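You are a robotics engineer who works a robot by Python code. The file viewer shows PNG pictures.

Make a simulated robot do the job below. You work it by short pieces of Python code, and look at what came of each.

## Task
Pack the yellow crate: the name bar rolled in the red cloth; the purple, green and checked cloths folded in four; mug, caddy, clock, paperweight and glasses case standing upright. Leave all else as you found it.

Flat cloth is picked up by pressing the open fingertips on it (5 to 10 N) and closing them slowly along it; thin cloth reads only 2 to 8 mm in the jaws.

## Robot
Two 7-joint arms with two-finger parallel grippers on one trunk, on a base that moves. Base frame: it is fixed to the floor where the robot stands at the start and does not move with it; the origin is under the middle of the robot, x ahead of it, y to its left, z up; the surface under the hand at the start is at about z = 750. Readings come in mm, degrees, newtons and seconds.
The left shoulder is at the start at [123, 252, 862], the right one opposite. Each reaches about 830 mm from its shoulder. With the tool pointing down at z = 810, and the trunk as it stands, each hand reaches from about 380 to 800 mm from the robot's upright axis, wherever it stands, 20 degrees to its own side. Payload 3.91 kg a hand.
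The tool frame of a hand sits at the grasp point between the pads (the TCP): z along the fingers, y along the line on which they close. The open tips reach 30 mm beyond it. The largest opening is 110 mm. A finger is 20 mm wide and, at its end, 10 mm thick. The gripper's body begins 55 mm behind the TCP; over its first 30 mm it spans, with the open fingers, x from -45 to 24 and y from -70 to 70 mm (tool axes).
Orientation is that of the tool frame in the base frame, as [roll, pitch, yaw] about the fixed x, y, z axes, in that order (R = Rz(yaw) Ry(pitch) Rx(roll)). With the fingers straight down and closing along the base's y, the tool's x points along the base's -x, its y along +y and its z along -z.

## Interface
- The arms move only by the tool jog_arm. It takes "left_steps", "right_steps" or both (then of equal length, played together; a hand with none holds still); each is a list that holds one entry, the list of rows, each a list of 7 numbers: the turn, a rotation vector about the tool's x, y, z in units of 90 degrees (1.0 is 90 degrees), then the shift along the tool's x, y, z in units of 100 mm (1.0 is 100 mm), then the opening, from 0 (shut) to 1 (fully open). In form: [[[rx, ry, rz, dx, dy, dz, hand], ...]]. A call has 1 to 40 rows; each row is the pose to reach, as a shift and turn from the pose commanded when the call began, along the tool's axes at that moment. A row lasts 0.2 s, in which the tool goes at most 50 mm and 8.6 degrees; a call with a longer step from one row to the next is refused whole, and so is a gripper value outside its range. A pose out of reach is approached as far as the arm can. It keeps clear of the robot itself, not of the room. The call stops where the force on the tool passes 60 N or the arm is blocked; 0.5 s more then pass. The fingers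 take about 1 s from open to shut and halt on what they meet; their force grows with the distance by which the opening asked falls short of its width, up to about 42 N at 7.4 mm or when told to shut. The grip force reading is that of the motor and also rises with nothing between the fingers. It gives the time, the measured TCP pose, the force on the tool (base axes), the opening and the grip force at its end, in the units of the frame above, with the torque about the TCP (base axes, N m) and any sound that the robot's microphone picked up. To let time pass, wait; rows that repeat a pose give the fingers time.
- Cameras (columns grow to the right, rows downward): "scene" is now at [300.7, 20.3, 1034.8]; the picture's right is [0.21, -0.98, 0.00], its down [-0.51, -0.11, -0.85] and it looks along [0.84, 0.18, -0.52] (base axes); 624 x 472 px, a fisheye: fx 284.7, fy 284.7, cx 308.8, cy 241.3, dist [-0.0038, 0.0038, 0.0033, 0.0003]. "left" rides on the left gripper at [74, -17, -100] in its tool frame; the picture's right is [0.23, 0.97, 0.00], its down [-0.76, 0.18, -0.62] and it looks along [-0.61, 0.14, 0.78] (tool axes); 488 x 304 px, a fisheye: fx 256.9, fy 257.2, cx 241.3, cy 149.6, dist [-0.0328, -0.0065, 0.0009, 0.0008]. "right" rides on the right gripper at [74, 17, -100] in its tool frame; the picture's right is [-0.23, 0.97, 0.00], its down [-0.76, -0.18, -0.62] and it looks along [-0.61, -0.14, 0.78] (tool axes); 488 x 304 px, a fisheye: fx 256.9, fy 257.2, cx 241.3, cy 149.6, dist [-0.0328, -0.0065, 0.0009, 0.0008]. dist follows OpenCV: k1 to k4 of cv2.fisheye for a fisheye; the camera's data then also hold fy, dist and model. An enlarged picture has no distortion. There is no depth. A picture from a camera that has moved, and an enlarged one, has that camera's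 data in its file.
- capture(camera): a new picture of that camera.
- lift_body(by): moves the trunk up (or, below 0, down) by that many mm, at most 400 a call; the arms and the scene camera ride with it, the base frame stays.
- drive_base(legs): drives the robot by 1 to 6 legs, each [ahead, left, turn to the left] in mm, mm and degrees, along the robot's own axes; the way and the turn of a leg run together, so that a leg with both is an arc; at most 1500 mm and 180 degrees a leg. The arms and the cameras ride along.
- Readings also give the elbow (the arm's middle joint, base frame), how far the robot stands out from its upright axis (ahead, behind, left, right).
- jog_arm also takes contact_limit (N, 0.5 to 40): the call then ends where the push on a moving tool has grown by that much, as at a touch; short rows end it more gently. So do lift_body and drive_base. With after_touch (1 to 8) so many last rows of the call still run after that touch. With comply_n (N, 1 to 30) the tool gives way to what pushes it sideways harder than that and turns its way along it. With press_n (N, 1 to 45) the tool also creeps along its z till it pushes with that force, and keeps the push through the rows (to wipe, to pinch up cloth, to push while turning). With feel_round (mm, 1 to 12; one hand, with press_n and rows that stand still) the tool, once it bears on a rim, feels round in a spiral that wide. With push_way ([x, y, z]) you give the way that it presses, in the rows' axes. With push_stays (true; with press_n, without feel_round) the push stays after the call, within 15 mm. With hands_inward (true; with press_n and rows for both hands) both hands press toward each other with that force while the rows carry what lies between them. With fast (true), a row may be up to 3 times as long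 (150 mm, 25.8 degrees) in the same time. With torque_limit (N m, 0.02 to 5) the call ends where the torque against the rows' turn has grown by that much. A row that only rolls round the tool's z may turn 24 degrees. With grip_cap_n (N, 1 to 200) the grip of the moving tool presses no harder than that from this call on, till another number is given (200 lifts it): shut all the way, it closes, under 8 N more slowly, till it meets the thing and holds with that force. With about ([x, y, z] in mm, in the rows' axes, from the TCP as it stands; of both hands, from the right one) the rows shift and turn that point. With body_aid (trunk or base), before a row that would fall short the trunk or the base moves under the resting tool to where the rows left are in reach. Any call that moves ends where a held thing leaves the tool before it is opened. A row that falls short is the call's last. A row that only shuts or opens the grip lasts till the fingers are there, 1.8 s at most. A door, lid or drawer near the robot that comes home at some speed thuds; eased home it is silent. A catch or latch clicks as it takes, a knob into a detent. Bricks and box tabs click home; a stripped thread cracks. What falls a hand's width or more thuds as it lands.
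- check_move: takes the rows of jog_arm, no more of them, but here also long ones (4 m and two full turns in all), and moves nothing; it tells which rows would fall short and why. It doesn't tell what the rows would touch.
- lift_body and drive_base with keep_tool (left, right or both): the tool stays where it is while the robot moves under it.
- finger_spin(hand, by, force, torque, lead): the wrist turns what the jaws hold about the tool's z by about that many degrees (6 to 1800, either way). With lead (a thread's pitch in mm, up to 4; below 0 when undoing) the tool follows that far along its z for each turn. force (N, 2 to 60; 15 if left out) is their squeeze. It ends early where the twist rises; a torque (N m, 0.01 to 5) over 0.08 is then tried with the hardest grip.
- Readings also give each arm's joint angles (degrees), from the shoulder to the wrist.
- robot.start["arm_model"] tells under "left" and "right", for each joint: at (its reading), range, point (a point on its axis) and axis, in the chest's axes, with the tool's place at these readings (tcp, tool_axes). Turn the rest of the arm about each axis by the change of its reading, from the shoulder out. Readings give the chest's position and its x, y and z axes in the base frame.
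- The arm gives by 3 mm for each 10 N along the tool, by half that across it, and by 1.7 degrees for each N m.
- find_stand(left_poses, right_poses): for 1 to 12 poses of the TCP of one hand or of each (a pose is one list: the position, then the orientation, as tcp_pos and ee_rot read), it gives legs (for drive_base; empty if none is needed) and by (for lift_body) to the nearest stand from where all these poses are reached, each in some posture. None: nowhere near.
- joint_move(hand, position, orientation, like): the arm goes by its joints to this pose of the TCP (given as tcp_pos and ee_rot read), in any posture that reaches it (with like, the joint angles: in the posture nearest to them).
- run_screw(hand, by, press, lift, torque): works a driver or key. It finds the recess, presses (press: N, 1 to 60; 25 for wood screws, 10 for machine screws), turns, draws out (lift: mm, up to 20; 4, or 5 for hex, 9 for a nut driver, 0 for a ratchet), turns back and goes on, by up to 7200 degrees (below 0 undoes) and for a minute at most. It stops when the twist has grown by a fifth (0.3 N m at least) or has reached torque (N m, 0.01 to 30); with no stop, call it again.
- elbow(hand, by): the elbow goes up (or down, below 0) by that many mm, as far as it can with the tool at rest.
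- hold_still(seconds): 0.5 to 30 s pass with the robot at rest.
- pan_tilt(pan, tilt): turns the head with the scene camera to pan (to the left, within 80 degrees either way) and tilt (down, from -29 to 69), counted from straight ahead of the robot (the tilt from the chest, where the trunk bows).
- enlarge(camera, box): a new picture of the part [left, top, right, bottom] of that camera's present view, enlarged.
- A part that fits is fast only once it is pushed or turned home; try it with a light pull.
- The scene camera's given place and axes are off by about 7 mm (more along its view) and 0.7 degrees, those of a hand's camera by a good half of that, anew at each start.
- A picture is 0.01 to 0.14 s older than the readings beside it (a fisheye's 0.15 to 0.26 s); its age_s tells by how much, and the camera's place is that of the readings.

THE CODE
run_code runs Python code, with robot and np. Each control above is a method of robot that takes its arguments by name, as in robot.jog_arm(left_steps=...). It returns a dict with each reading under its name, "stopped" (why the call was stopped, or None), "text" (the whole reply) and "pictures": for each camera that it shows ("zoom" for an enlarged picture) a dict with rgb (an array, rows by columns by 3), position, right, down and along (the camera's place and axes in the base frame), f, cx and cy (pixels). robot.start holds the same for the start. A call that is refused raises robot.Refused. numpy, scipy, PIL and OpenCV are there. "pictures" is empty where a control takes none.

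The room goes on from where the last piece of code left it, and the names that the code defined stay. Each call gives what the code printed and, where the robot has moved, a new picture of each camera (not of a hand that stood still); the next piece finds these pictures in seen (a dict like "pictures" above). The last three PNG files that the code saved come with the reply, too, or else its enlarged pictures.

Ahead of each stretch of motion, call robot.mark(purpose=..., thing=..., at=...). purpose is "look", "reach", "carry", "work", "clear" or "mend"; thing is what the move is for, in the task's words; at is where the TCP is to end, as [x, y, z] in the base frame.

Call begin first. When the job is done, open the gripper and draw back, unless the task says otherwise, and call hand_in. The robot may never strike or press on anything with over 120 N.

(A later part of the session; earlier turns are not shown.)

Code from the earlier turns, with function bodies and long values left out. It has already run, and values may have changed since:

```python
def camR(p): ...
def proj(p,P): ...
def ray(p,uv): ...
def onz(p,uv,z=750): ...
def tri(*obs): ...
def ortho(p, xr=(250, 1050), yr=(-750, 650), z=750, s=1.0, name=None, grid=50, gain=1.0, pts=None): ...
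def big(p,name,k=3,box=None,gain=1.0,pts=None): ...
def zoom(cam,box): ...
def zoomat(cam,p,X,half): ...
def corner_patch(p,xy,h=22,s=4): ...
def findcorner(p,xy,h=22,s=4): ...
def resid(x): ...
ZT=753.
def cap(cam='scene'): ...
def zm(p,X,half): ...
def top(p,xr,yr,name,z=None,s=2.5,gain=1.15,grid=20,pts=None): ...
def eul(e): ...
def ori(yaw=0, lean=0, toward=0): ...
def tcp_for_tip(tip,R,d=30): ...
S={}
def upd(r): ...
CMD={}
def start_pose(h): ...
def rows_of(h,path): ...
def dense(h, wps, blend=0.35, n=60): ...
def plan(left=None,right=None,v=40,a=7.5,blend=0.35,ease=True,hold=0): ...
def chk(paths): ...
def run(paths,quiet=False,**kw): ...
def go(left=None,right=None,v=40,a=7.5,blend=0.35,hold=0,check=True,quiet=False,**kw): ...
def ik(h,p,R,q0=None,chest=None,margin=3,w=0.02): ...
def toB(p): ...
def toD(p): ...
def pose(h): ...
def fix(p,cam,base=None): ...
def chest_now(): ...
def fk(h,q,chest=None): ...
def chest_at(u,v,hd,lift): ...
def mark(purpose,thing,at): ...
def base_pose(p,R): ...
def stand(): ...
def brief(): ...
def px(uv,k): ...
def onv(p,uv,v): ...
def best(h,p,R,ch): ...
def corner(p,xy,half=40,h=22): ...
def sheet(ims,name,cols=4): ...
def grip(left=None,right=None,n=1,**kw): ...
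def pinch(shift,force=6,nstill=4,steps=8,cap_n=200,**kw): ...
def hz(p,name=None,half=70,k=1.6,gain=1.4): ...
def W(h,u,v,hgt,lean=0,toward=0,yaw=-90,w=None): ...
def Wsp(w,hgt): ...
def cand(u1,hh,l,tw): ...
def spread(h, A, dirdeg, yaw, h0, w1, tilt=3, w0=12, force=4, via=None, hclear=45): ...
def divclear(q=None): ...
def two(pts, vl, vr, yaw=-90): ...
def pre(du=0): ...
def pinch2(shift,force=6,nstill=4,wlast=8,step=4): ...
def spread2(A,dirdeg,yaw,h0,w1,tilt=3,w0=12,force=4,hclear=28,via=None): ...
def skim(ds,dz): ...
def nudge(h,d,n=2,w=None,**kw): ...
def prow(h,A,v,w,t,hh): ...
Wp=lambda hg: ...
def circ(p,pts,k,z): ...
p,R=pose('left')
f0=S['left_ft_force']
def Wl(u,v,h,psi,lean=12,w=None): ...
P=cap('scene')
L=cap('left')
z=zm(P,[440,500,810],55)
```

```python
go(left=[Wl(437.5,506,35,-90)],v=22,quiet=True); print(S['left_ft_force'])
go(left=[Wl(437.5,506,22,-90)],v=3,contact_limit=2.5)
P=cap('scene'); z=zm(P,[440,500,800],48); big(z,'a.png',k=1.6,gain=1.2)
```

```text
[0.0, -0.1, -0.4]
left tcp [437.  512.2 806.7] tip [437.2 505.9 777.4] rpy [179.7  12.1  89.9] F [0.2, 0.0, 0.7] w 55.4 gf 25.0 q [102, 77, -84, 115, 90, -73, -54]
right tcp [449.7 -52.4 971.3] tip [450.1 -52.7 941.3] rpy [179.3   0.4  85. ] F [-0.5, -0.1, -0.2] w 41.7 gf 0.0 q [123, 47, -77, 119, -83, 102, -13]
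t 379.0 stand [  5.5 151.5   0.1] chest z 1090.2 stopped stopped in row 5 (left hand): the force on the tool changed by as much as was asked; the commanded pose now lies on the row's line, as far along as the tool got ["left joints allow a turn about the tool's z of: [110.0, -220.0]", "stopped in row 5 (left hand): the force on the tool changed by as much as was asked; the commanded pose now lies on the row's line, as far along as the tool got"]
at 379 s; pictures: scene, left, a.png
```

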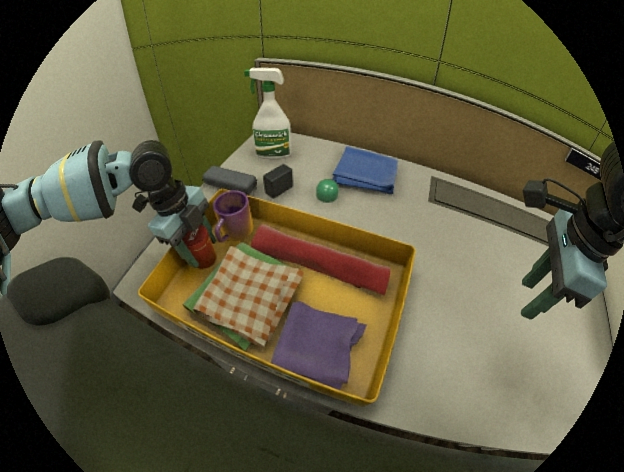

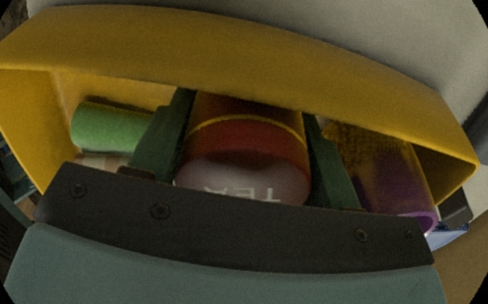

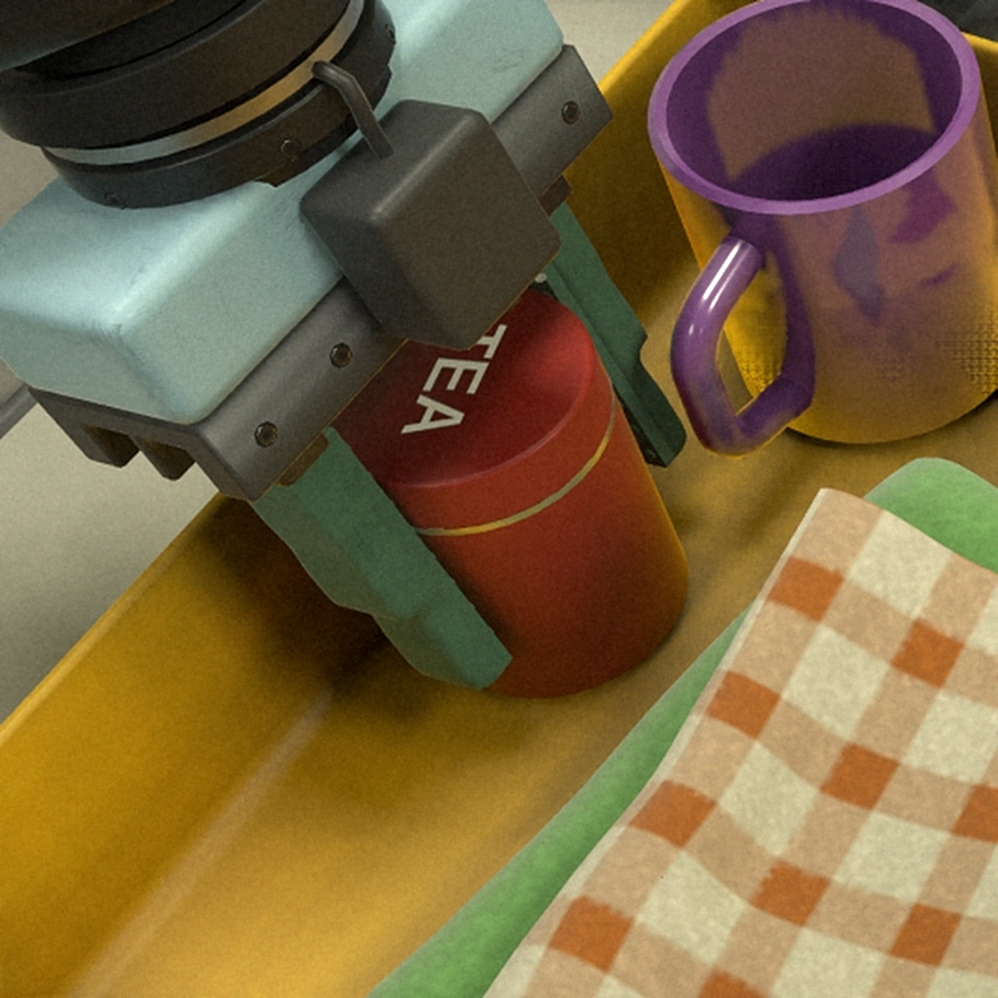

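```python
zc=zm(P,[700,475,780],20); big(zc,'a.png',k=2,gain=1.7)
zg=zm(P,[668,590,770],32); big(zg,'b.png',k=2,gain=1.5)
```

```text
at 379 s; pictures: a.png, b.png
```

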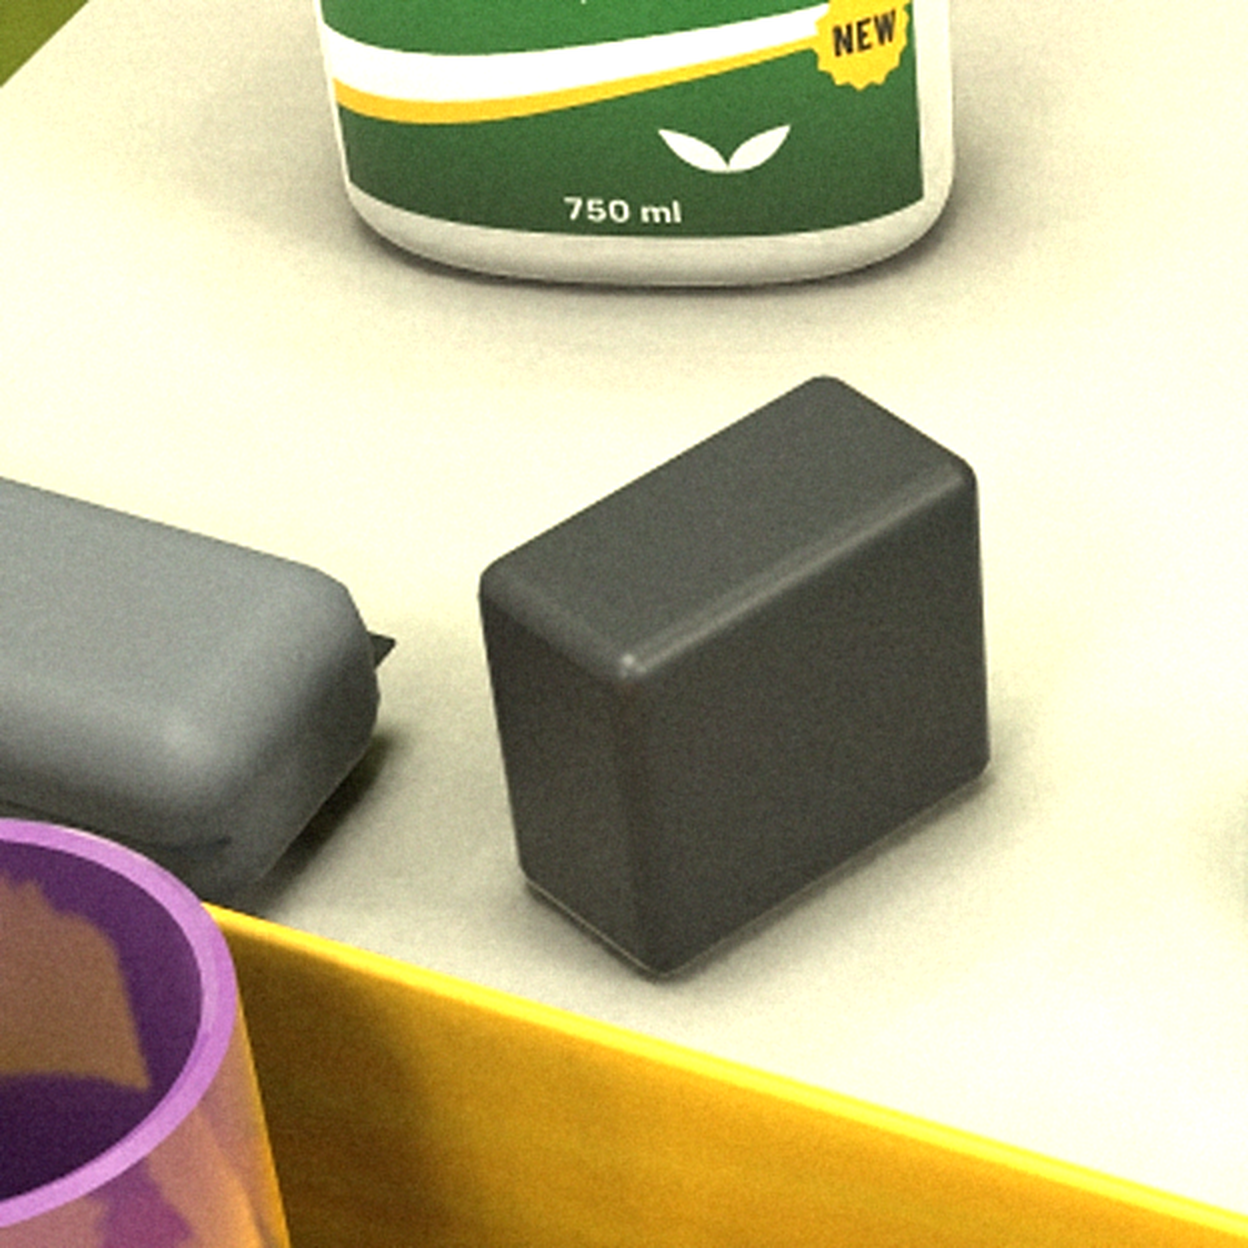

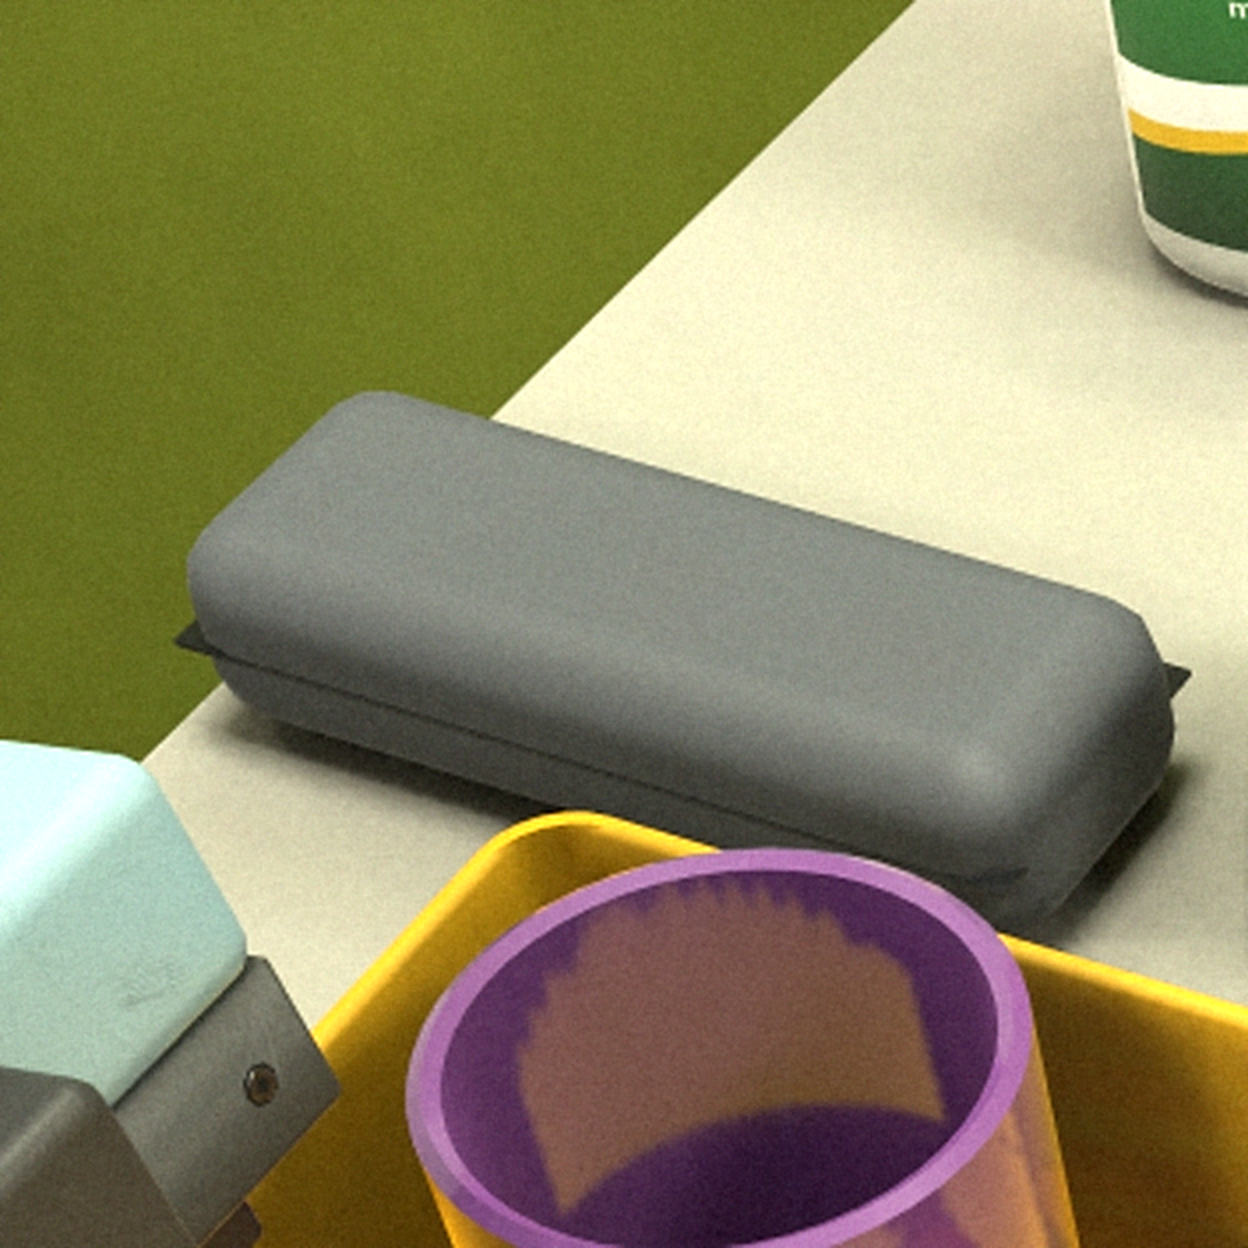

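```python
print('base',[onz(zc,px(q,2),753).round(1) for q in[(520,878),(660,990),(993,775)]])
for z in(803,808,813,818): print(z,[onz(zc,px(q,2),z).round(1)[:2] for q in[(472,580),(628,668),(984,468),(826,368)]])
for z in(766,770,774): print('case seam',z,[onz(zg,px(q,2),z).round(1)[:2] for q in[(173,641),(1018,880),(1192,671)]])
print('case base',[onz(zg,px(q,2),756).round(1)[:2] for q in[(260,715),(540,803),(1060,905),(1160,785)]])
for z in(783,788): print('case top',z,[onz(zg,px(q,2),z).round(1)[:2] for q in[(420,397),(1090,590)]])
```

```text
base [array([673.5, 483.8, 753. ]), array([659.4, 452.8, 753. ]), array([723.1, 426.7, 753. ])]
803 [array([680.5, 488.8]), array([671.4, 458.8]), array([733.2, 430.6]), array([746.4, 463.1])]
808 [array([675.1, 485.2]), array([666.2, 455.5]), array([727.2, 427.7]), array([740.3, 459.8])]
813 [array([669.7, 481.6]), array([660.9, 452.3]), array([721.2, 424.8]), array([734.1, 456.5])]
818 [array([664.3, 478. ]), array([655.6, 449. ]), array([715.2, 421.9]), array([728. , 453.2])]
case seam 766 [array([647.8, 670.5]), array([649.7, 519.7]), array([702.7, 519.2])]
case seam 770 [array([644.1, 666.3]), array([646. , 516.8]), array([698.5, 516.3])]
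case seam 774 [array([640.4, 662.1]), array([642.3, 513.9]), array([694.3, 513.4])]
case base [array([647.1, 657.2]), array([646.1, 604.5]), array([656.5, 518.2]), array([686.8, 517.7])]
case top 783 [array([697.8, 653.5]), array([696. , 530.6])]
case top 788 [array([692.4, 648.2]), array([690.7, 526.7])]
at 379 s; pictures: none, as the robot has not moved
```

```python
CMD['left']=None
wp=[Wl(437.2,506,115,-90,w=65),W('left',520,490,150,6,90,yaw=-100,w=80),W('left',680,458,125,yaw=-114,w=88),W('left',694,455,85,yaw=-114,w=88),W('left',694,455,18,yaw=-114,w=88),
    W('left',690,450,120,yaw=-114),W('left',500,260,130,yaw=-100),W('left',368,136,110,yaw=-90),W('left',368,136,23,yaw=-90)]
print(chk(plan(left=wp,v=45)))
top(P,(275,520),(95,320),'a.png',z=759,s=4.5,grid=10); print(P['position'])
```

```text
every row is in reach
[ 214.3  178.3 1235.3]
at 379 s; pictures: scene, a.png
```

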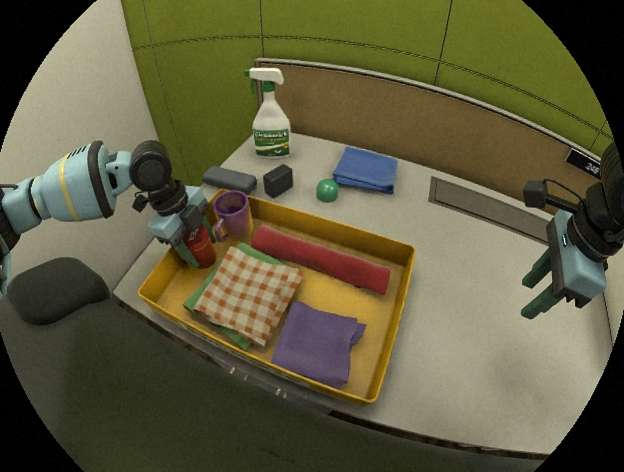

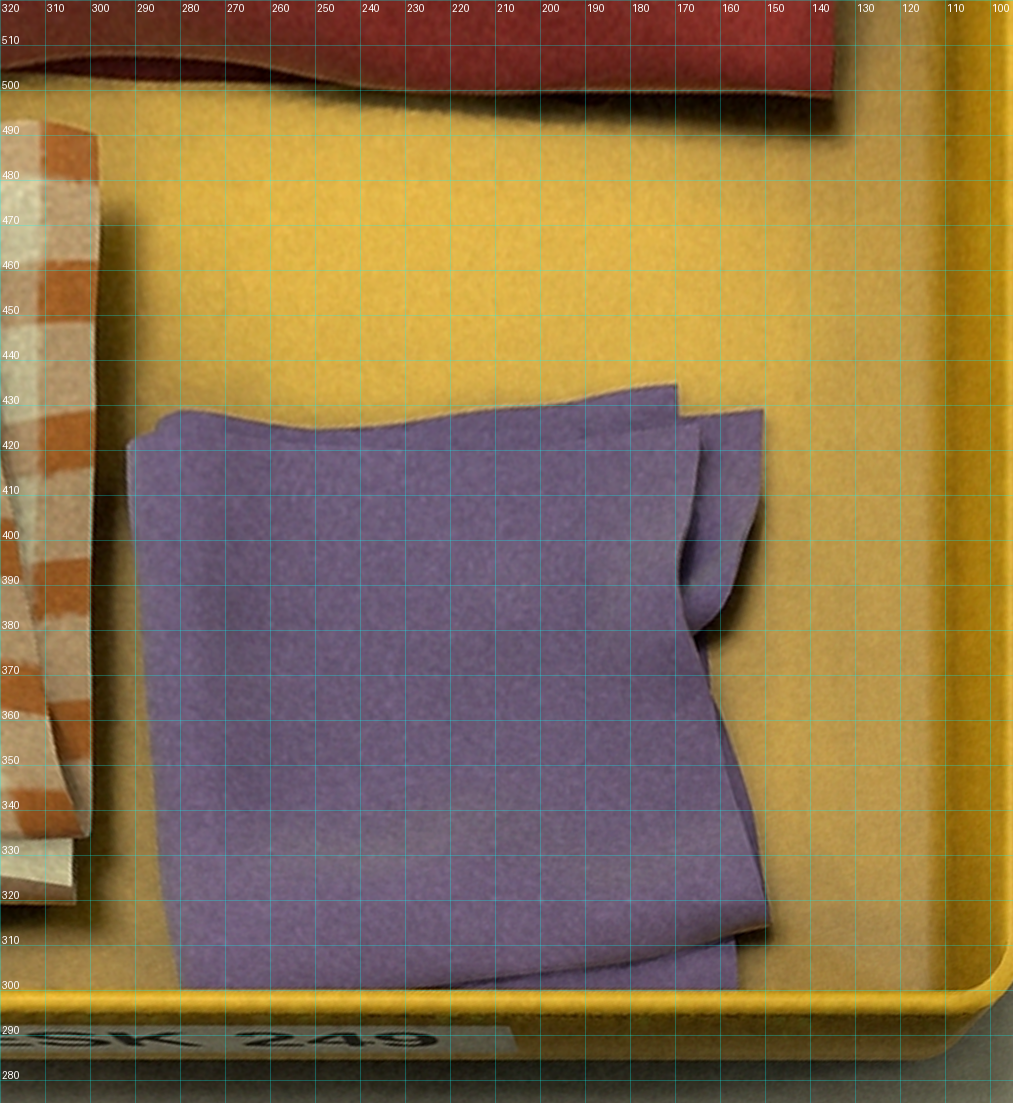

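```python
mark('clear','caddy',Wl(437.2,506,115,-90)[0])
p,R=pose('left'); run({'left':[(p,R,66),(p,R,66)]},quiet=True); print(S['left_width'],S['left_ft_force'])
mark('reach','clock',W('left',695,455,20,yaw=-114)[0])
go(left=[Wl(437.2,506,75,-90,w=66),Wl(440,505,125,-90,w=66),W('left',540,485,150,6,90,yaw=-101,w=82),W('left',675,459,128,yaw=-113,w=90),W('left',695,455,84,yaw=-114,w=90)],v=40)
P=cap('scene'); L=cap('left')
top(L,(630,770),(385,525),'a.png',z=751+60,s=6,grid=10,gain=1.6)
big(L,'b.png',k=2.5,gain=1.3)
```

```text
66.3 [0.2, 0.1, 0.5]
left tcp [694.8 453.9 863.7] tip [694.6 453.9 833.7] rpy [-179.7   -0.    65.9] F [0.1, -0.3, 0.8] w 89.3 gf 0.0 q [116, 25, -83, 43, 83, -90, -97]
right tcp [449.7 -52.2 971.4] tip [450.  -52.5 941.4] rpy [179.3   0.4  85. ] F [-0.5, -0.3, -0.3] w 41.7 gf 0.1 q [123, 47, -77, 119, -83, 102, -13]
t 382.6 stand [  5.5 151.5   0.1] chest z 1090.3 stopped None ["left joints allow a turn about the tool's z of: [70.0, -270.0]"]
at 383 s; pictures: scene, left, a.png, b.png
```

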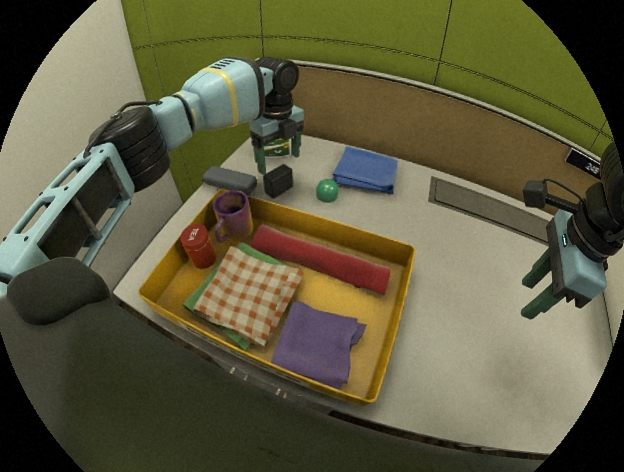

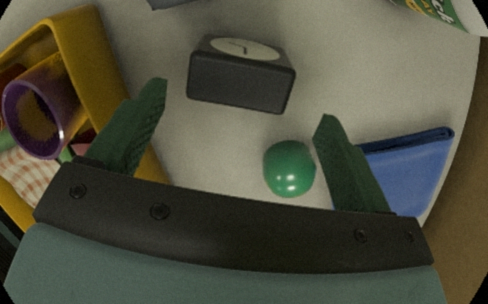

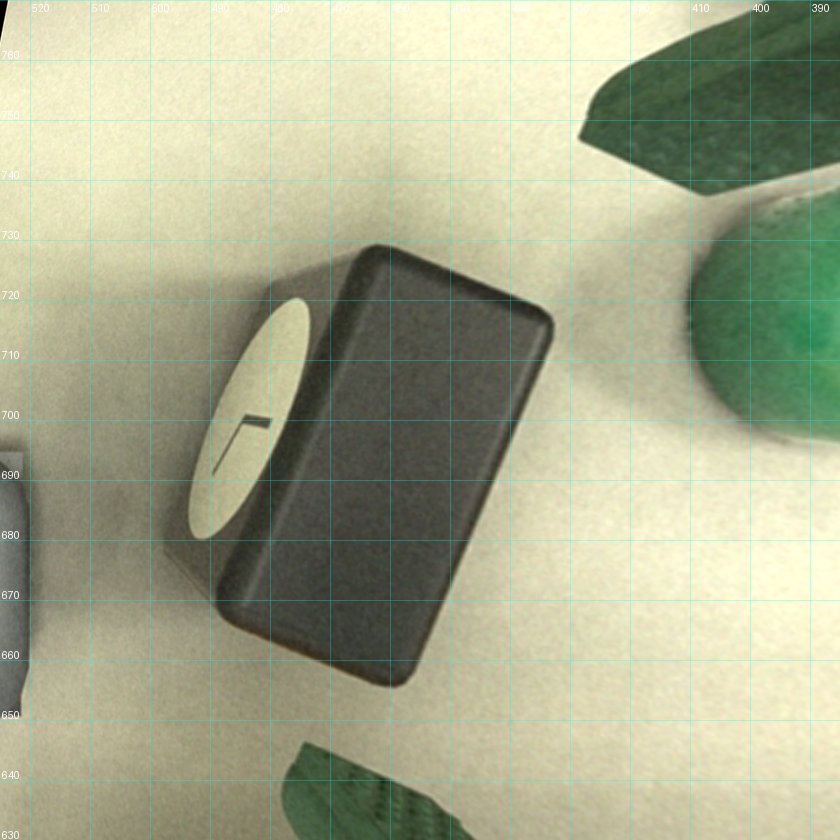

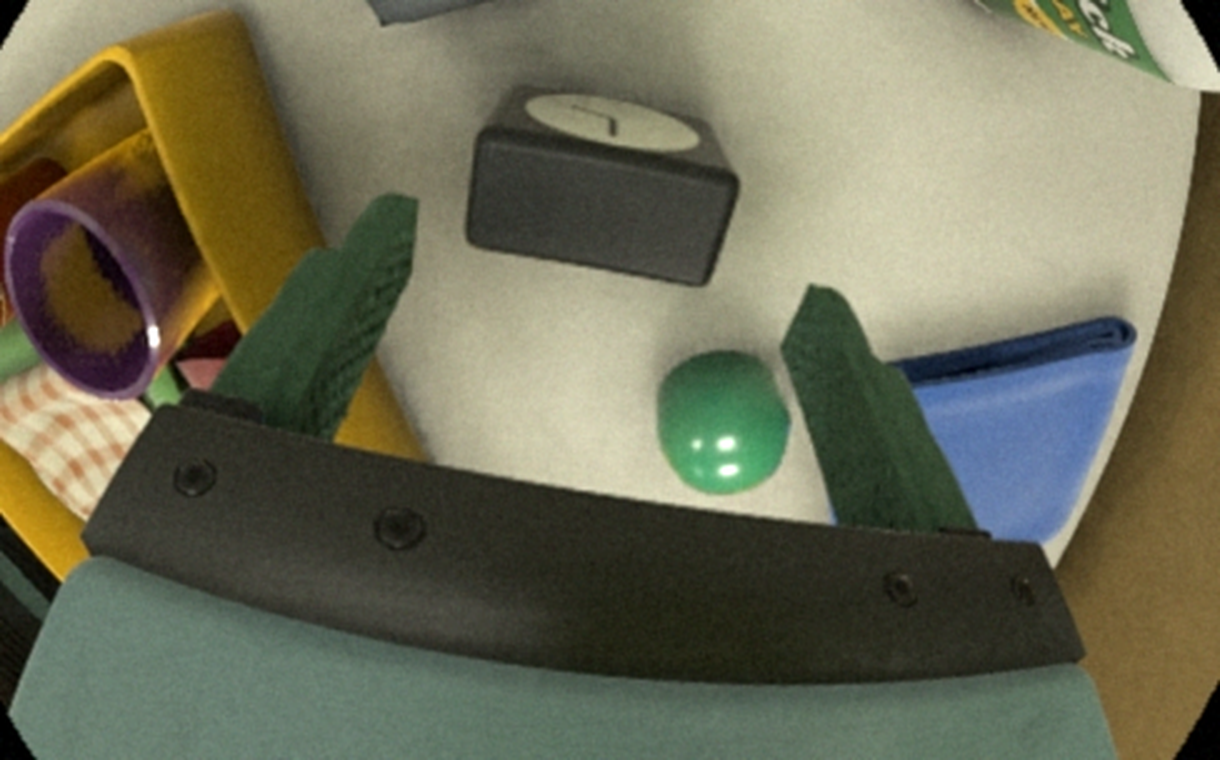

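```python
go(left=[W('left',692.5,460.5,66,yaw=-113,w=90),W('left',692.5,460.5,22,yaw=-113,w=84)],v=20,quiet=True)
f0=S['left_ft_force']
grip(left=0,grip_cap_n=22); print(f0,S['left_torque'])
L=cap('left'); big(L,'a.png',k=2.5,gain=1.3)
```

```text
left tcp [692.6 460.  802. ] tip [692.4 460.  772. ] rpy [-179.7    0.    67.1] F [-0.3, 0.1, 0.7] w 69.8 gf 19.4 q [110, 24, -82, 40, 81, -85, -98]
right tcp [449.7 -52.3 971.4] tip [450.1 -52.6 941.4] rpy [179.3   0.4  85. ] F [-0.5, -0.2, -0.3] w 41.7 gf 0.1 q [123, 47, -77, 119, -83, 102, -13]
t 385.0 stand [  5.5 151.5   0.1] chest z 1090.3 stopped None ["left joints allow a turn about the tool's z of: [70.0, -270.0]"]
[0.0, 0.0, 0.8] [-0.01, -0.02, 0.01]
at 385 s; pictures: scene, left, a.png
```

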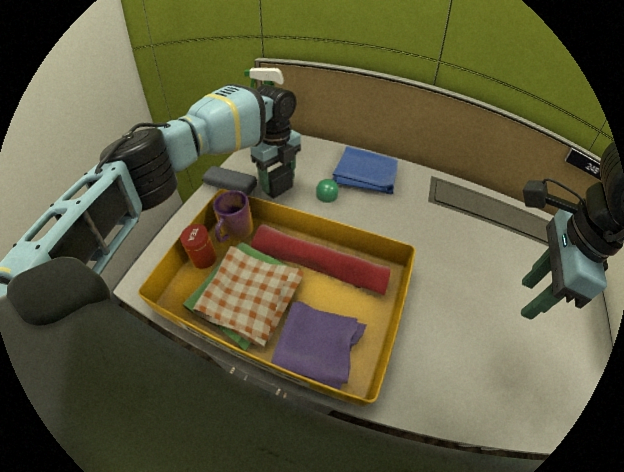

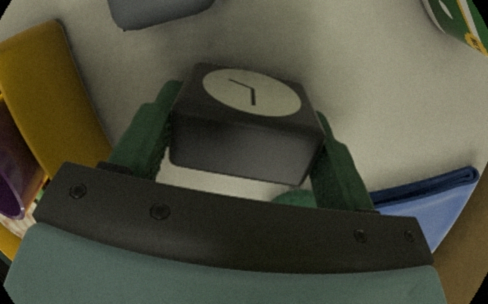

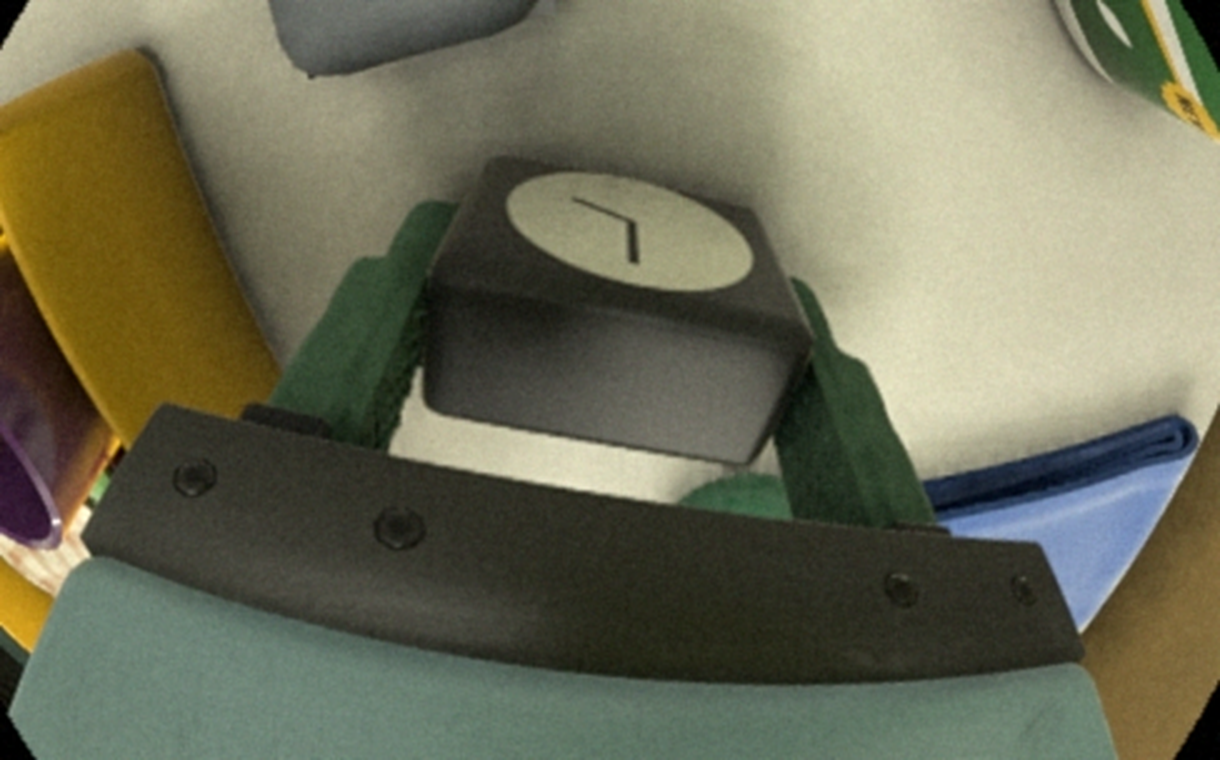

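```python
p,R=pose('left'); tip=p+R.apply([0,0,30])
loc=lambda X:R.inv().apply(X-tip).round(1)
print('front bottom',[loc(onz(L,px(q,2.5),751+2)) for q in[(510,156),(735,203)]])
for z in(805,809,813): print(z,'top back',[loc(onz(L,px(q,2.5),z)) for q in[(450,414),(735,461)]],'top front',[loc(onz(L,px(q,2.5),z)) for q in[(450,280),(790,340)]])
mark('carry','clock',W('left',370,134,26,yaw=-90)[0])
go(left=[W('left',692,459,90,yaw=-113),W('left',655,410,130,yaw=-110),W('left',470,235,132,yaw=-96),W('left',374,140,120,yaw=-90),W('left',370,136,102,yaw=-90)],v=40)
P=cap('scene'); L=cap('left')
top(L,(280,470),(60,220),'b.png',z=756,s=5,grid=10,gain=1.3)
z=zm(P,[370,135,800],75); big(z,'a.png',k=1.8,gain=1.2); print(L['position'])
```

```text
front bottom [array([ 16.6, -30.2,  19.2]), array([17.4, 27.1, 18.9])]
805 top back [array([-21.5, -30.7, -32.8]), array([-20.9,  31.8, -33.2])] top front [array([ 10.6, -33.3, -32.8]), array([ 12.4,  30.7, -33.2])]
809 top back [array([-17.7, -30.2, -36.8]), array([-17.2,  29.7, -37.2])] top front [array([ 13. , -32.8, -36.8]), array([ 14.8,  28.7, -37.2])]
813 top back [array([-13.9, -29.7, -40.8]), array([-13.4,  27.6, -41.1])] top front [array([ 15.5, -32.2, -40.8]), array([ 17.2,  26.6, -41.1])]
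left tcp [369.2 135.8 882.5] tip [368.9 135.8 852.5] rpy [-179.5   -0.1   90.1] F [0.1, 0.1, -0.4] w 69.8 gf 19.6 q [114, 12, -85, 116, 86, -96, 13]
right tcp [450.  -52.1 971.4] tip [450.3 -52.3 941.4] rpy [179.3   0.4  85. ] F [-0.4, -0.1, -0.3] w 41.7 gf 0.1 q [123, 47, -77, 119, -83, 102, -13]
t 388.4 stand [  5.6 151.5   0.1] chest z 1089.2 stopped None ["left joints allow a turn about the tool's z of: [180.0, -160.0]"]
[350.9 207.  983. ]
at 388 s; pictures: scene, left, b.png, a.png
```

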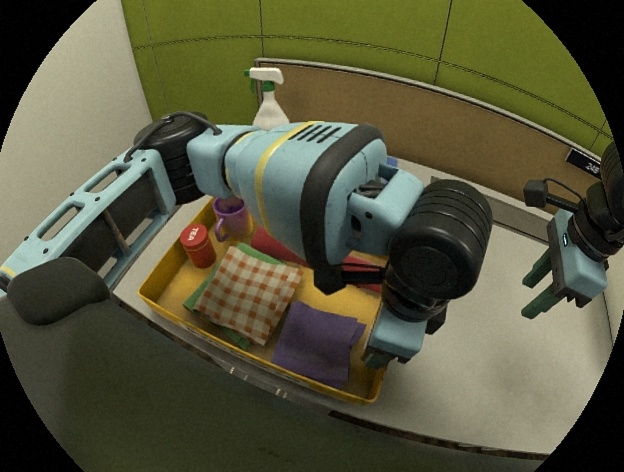

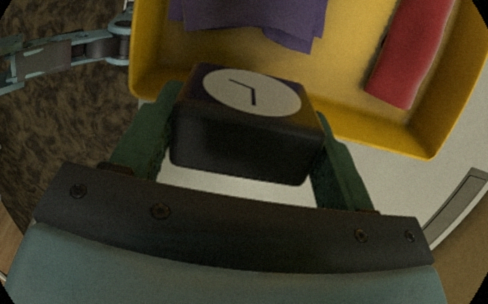

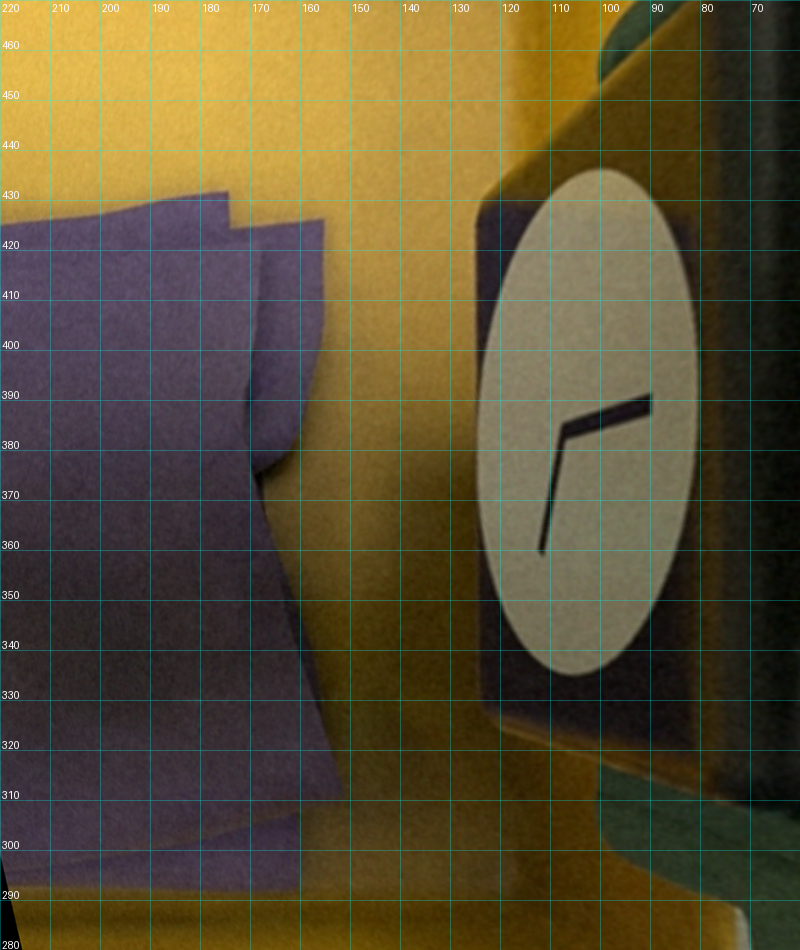

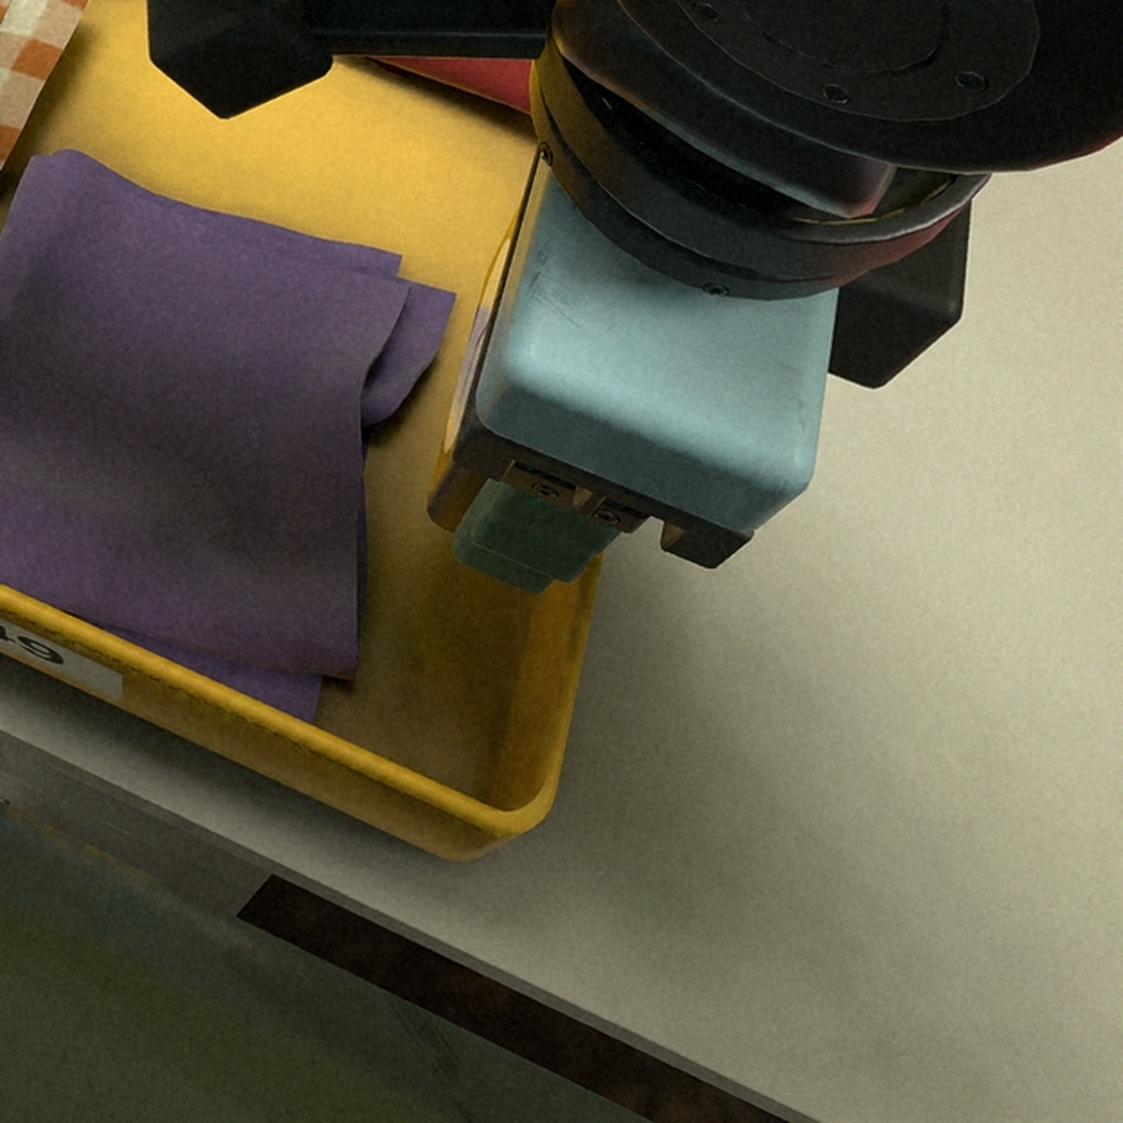

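```python
go(left=[W('left',369,136.5,70,yaw=-90),W('left',369,136.5,35,yaw=-90)],v=18,quiet=True); print(S['left_ft_force'],pose('left')[0])
go(left=[W('left',369,136.5,20,yaw=-90)],v=3,contact_limit=2.5); print(S['left_torque'])
P=cap('scene'); L=cap('left')
z=zm(P,[370,135,790],55); big(z,'a.png',k=1.6,gain=1.5)
top(L,(300,440),(100,200),'b.png',z=756,s=6,grid=10,gain=1.8)
```

```text
[0.0, -0.2, -0.3] [368.9 136.1 816. ]
left tcp [368.9 136.3 805.4] tip [368.7 136.4 775.4] rpy [-179.6   -0.2   90.1] F [0.1, -0.3, 1.1] w 69.8 gf 18.1 q [108, 12, -93, 114, 76, -90, 11]
right tcp [449.7 -52.4 971.3] tip [450.1 -52.7 941.3] rpy [179.3   0.4  85. ] F [-0.5, -0.1, -0.3] w 41.7 gf 0.1 q [123, 47, -77, 119, -83, 102, -13]
t 391.7 stand [  5.5 151.4   0.1] chest z 1090.3 stopped stopped in row 7 (left hand): the force on the tool changed by as much as was asked; the commanded pose now lies on the row's line, as far along as the tool got ["left joints allow a turn about the tool's z of: [180.0, -170.0]", "stopped in row 7 (left hand): the force on the tool changed by as much as was asked; the commanded pose now lies on the row's line, as far along as the tool got"]
[0.02, 0.08, 0.02]
at 392 s; pictures: scene, left, a.png, b.png
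```

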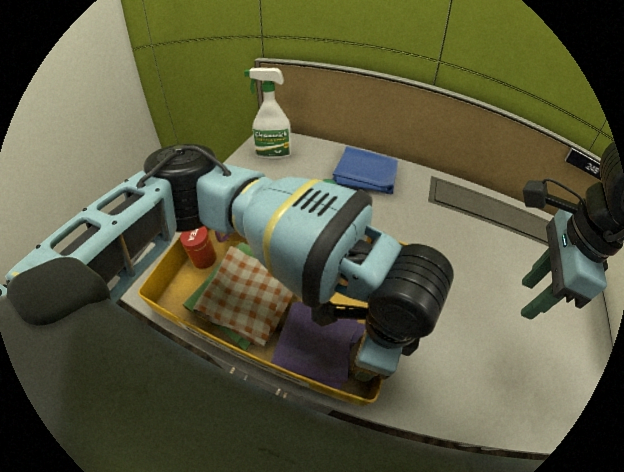

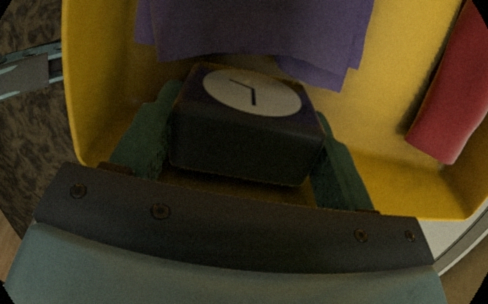

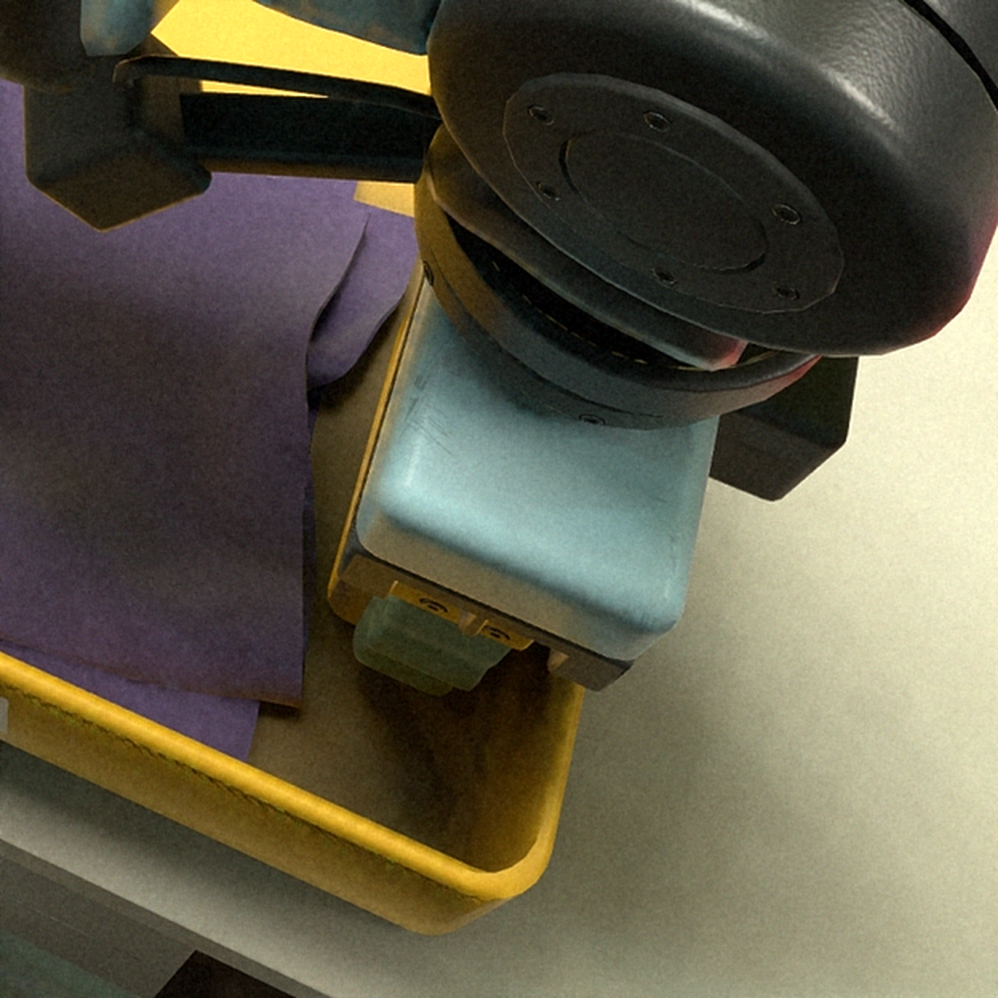

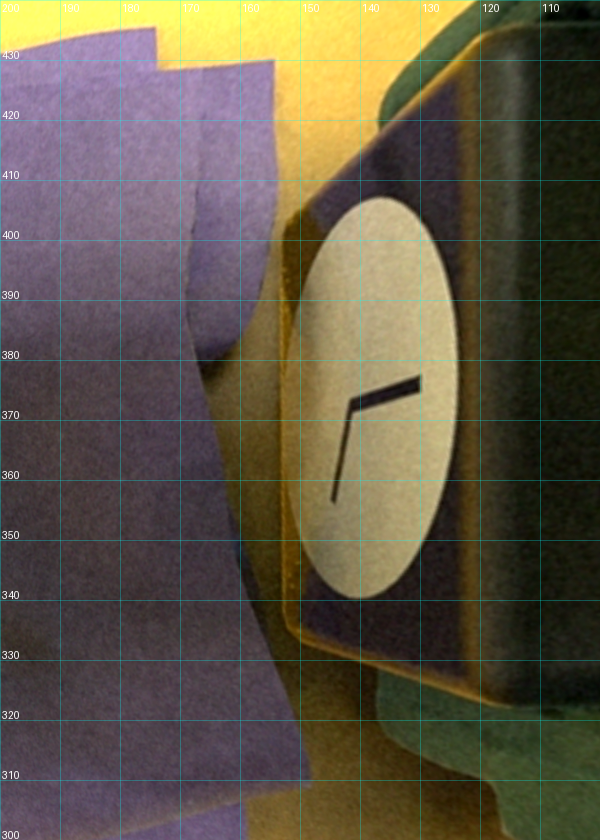

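```python
import inspect
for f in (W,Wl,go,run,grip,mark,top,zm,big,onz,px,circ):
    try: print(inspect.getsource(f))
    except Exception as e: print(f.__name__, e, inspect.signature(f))
print(pose('left'), CMD)
```

```text
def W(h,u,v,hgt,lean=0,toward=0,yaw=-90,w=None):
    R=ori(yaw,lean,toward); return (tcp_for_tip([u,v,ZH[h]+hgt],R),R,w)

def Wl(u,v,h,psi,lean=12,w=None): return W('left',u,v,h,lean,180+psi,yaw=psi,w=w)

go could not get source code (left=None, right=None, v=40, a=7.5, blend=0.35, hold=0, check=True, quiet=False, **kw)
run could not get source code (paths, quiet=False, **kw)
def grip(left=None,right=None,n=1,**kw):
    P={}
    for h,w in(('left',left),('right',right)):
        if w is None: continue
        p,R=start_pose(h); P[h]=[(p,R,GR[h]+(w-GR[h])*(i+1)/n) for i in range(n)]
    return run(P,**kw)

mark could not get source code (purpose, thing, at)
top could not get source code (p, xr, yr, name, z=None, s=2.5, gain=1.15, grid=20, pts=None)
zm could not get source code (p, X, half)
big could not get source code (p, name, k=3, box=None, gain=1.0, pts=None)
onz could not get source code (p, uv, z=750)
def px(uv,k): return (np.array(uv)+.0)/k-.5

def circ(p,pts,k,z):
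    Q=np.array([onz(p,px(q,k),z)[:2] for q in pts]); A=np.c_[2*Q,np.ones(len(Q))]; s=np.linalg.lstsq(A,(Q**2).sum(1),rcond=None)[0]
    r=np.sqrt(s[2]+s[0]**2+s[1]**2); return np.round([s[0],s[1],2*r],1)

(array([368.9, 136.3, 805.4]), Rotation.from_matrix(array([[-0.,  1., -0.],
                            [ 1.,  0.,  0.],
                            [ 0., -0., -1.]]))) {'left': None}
at 392 s; pictures: none, as the robot has not moved
```

```python
Sc=cap('scene'); L=cap('left')
big(Sc,'s.png',k=2); big(L,'l.png',k=2)
top(Sc,(600,860),(240,700),'t.png',z=ZT+20,s=2.5)
```

```text
at 392 s; pictures: s.png, l.png, t.png
```

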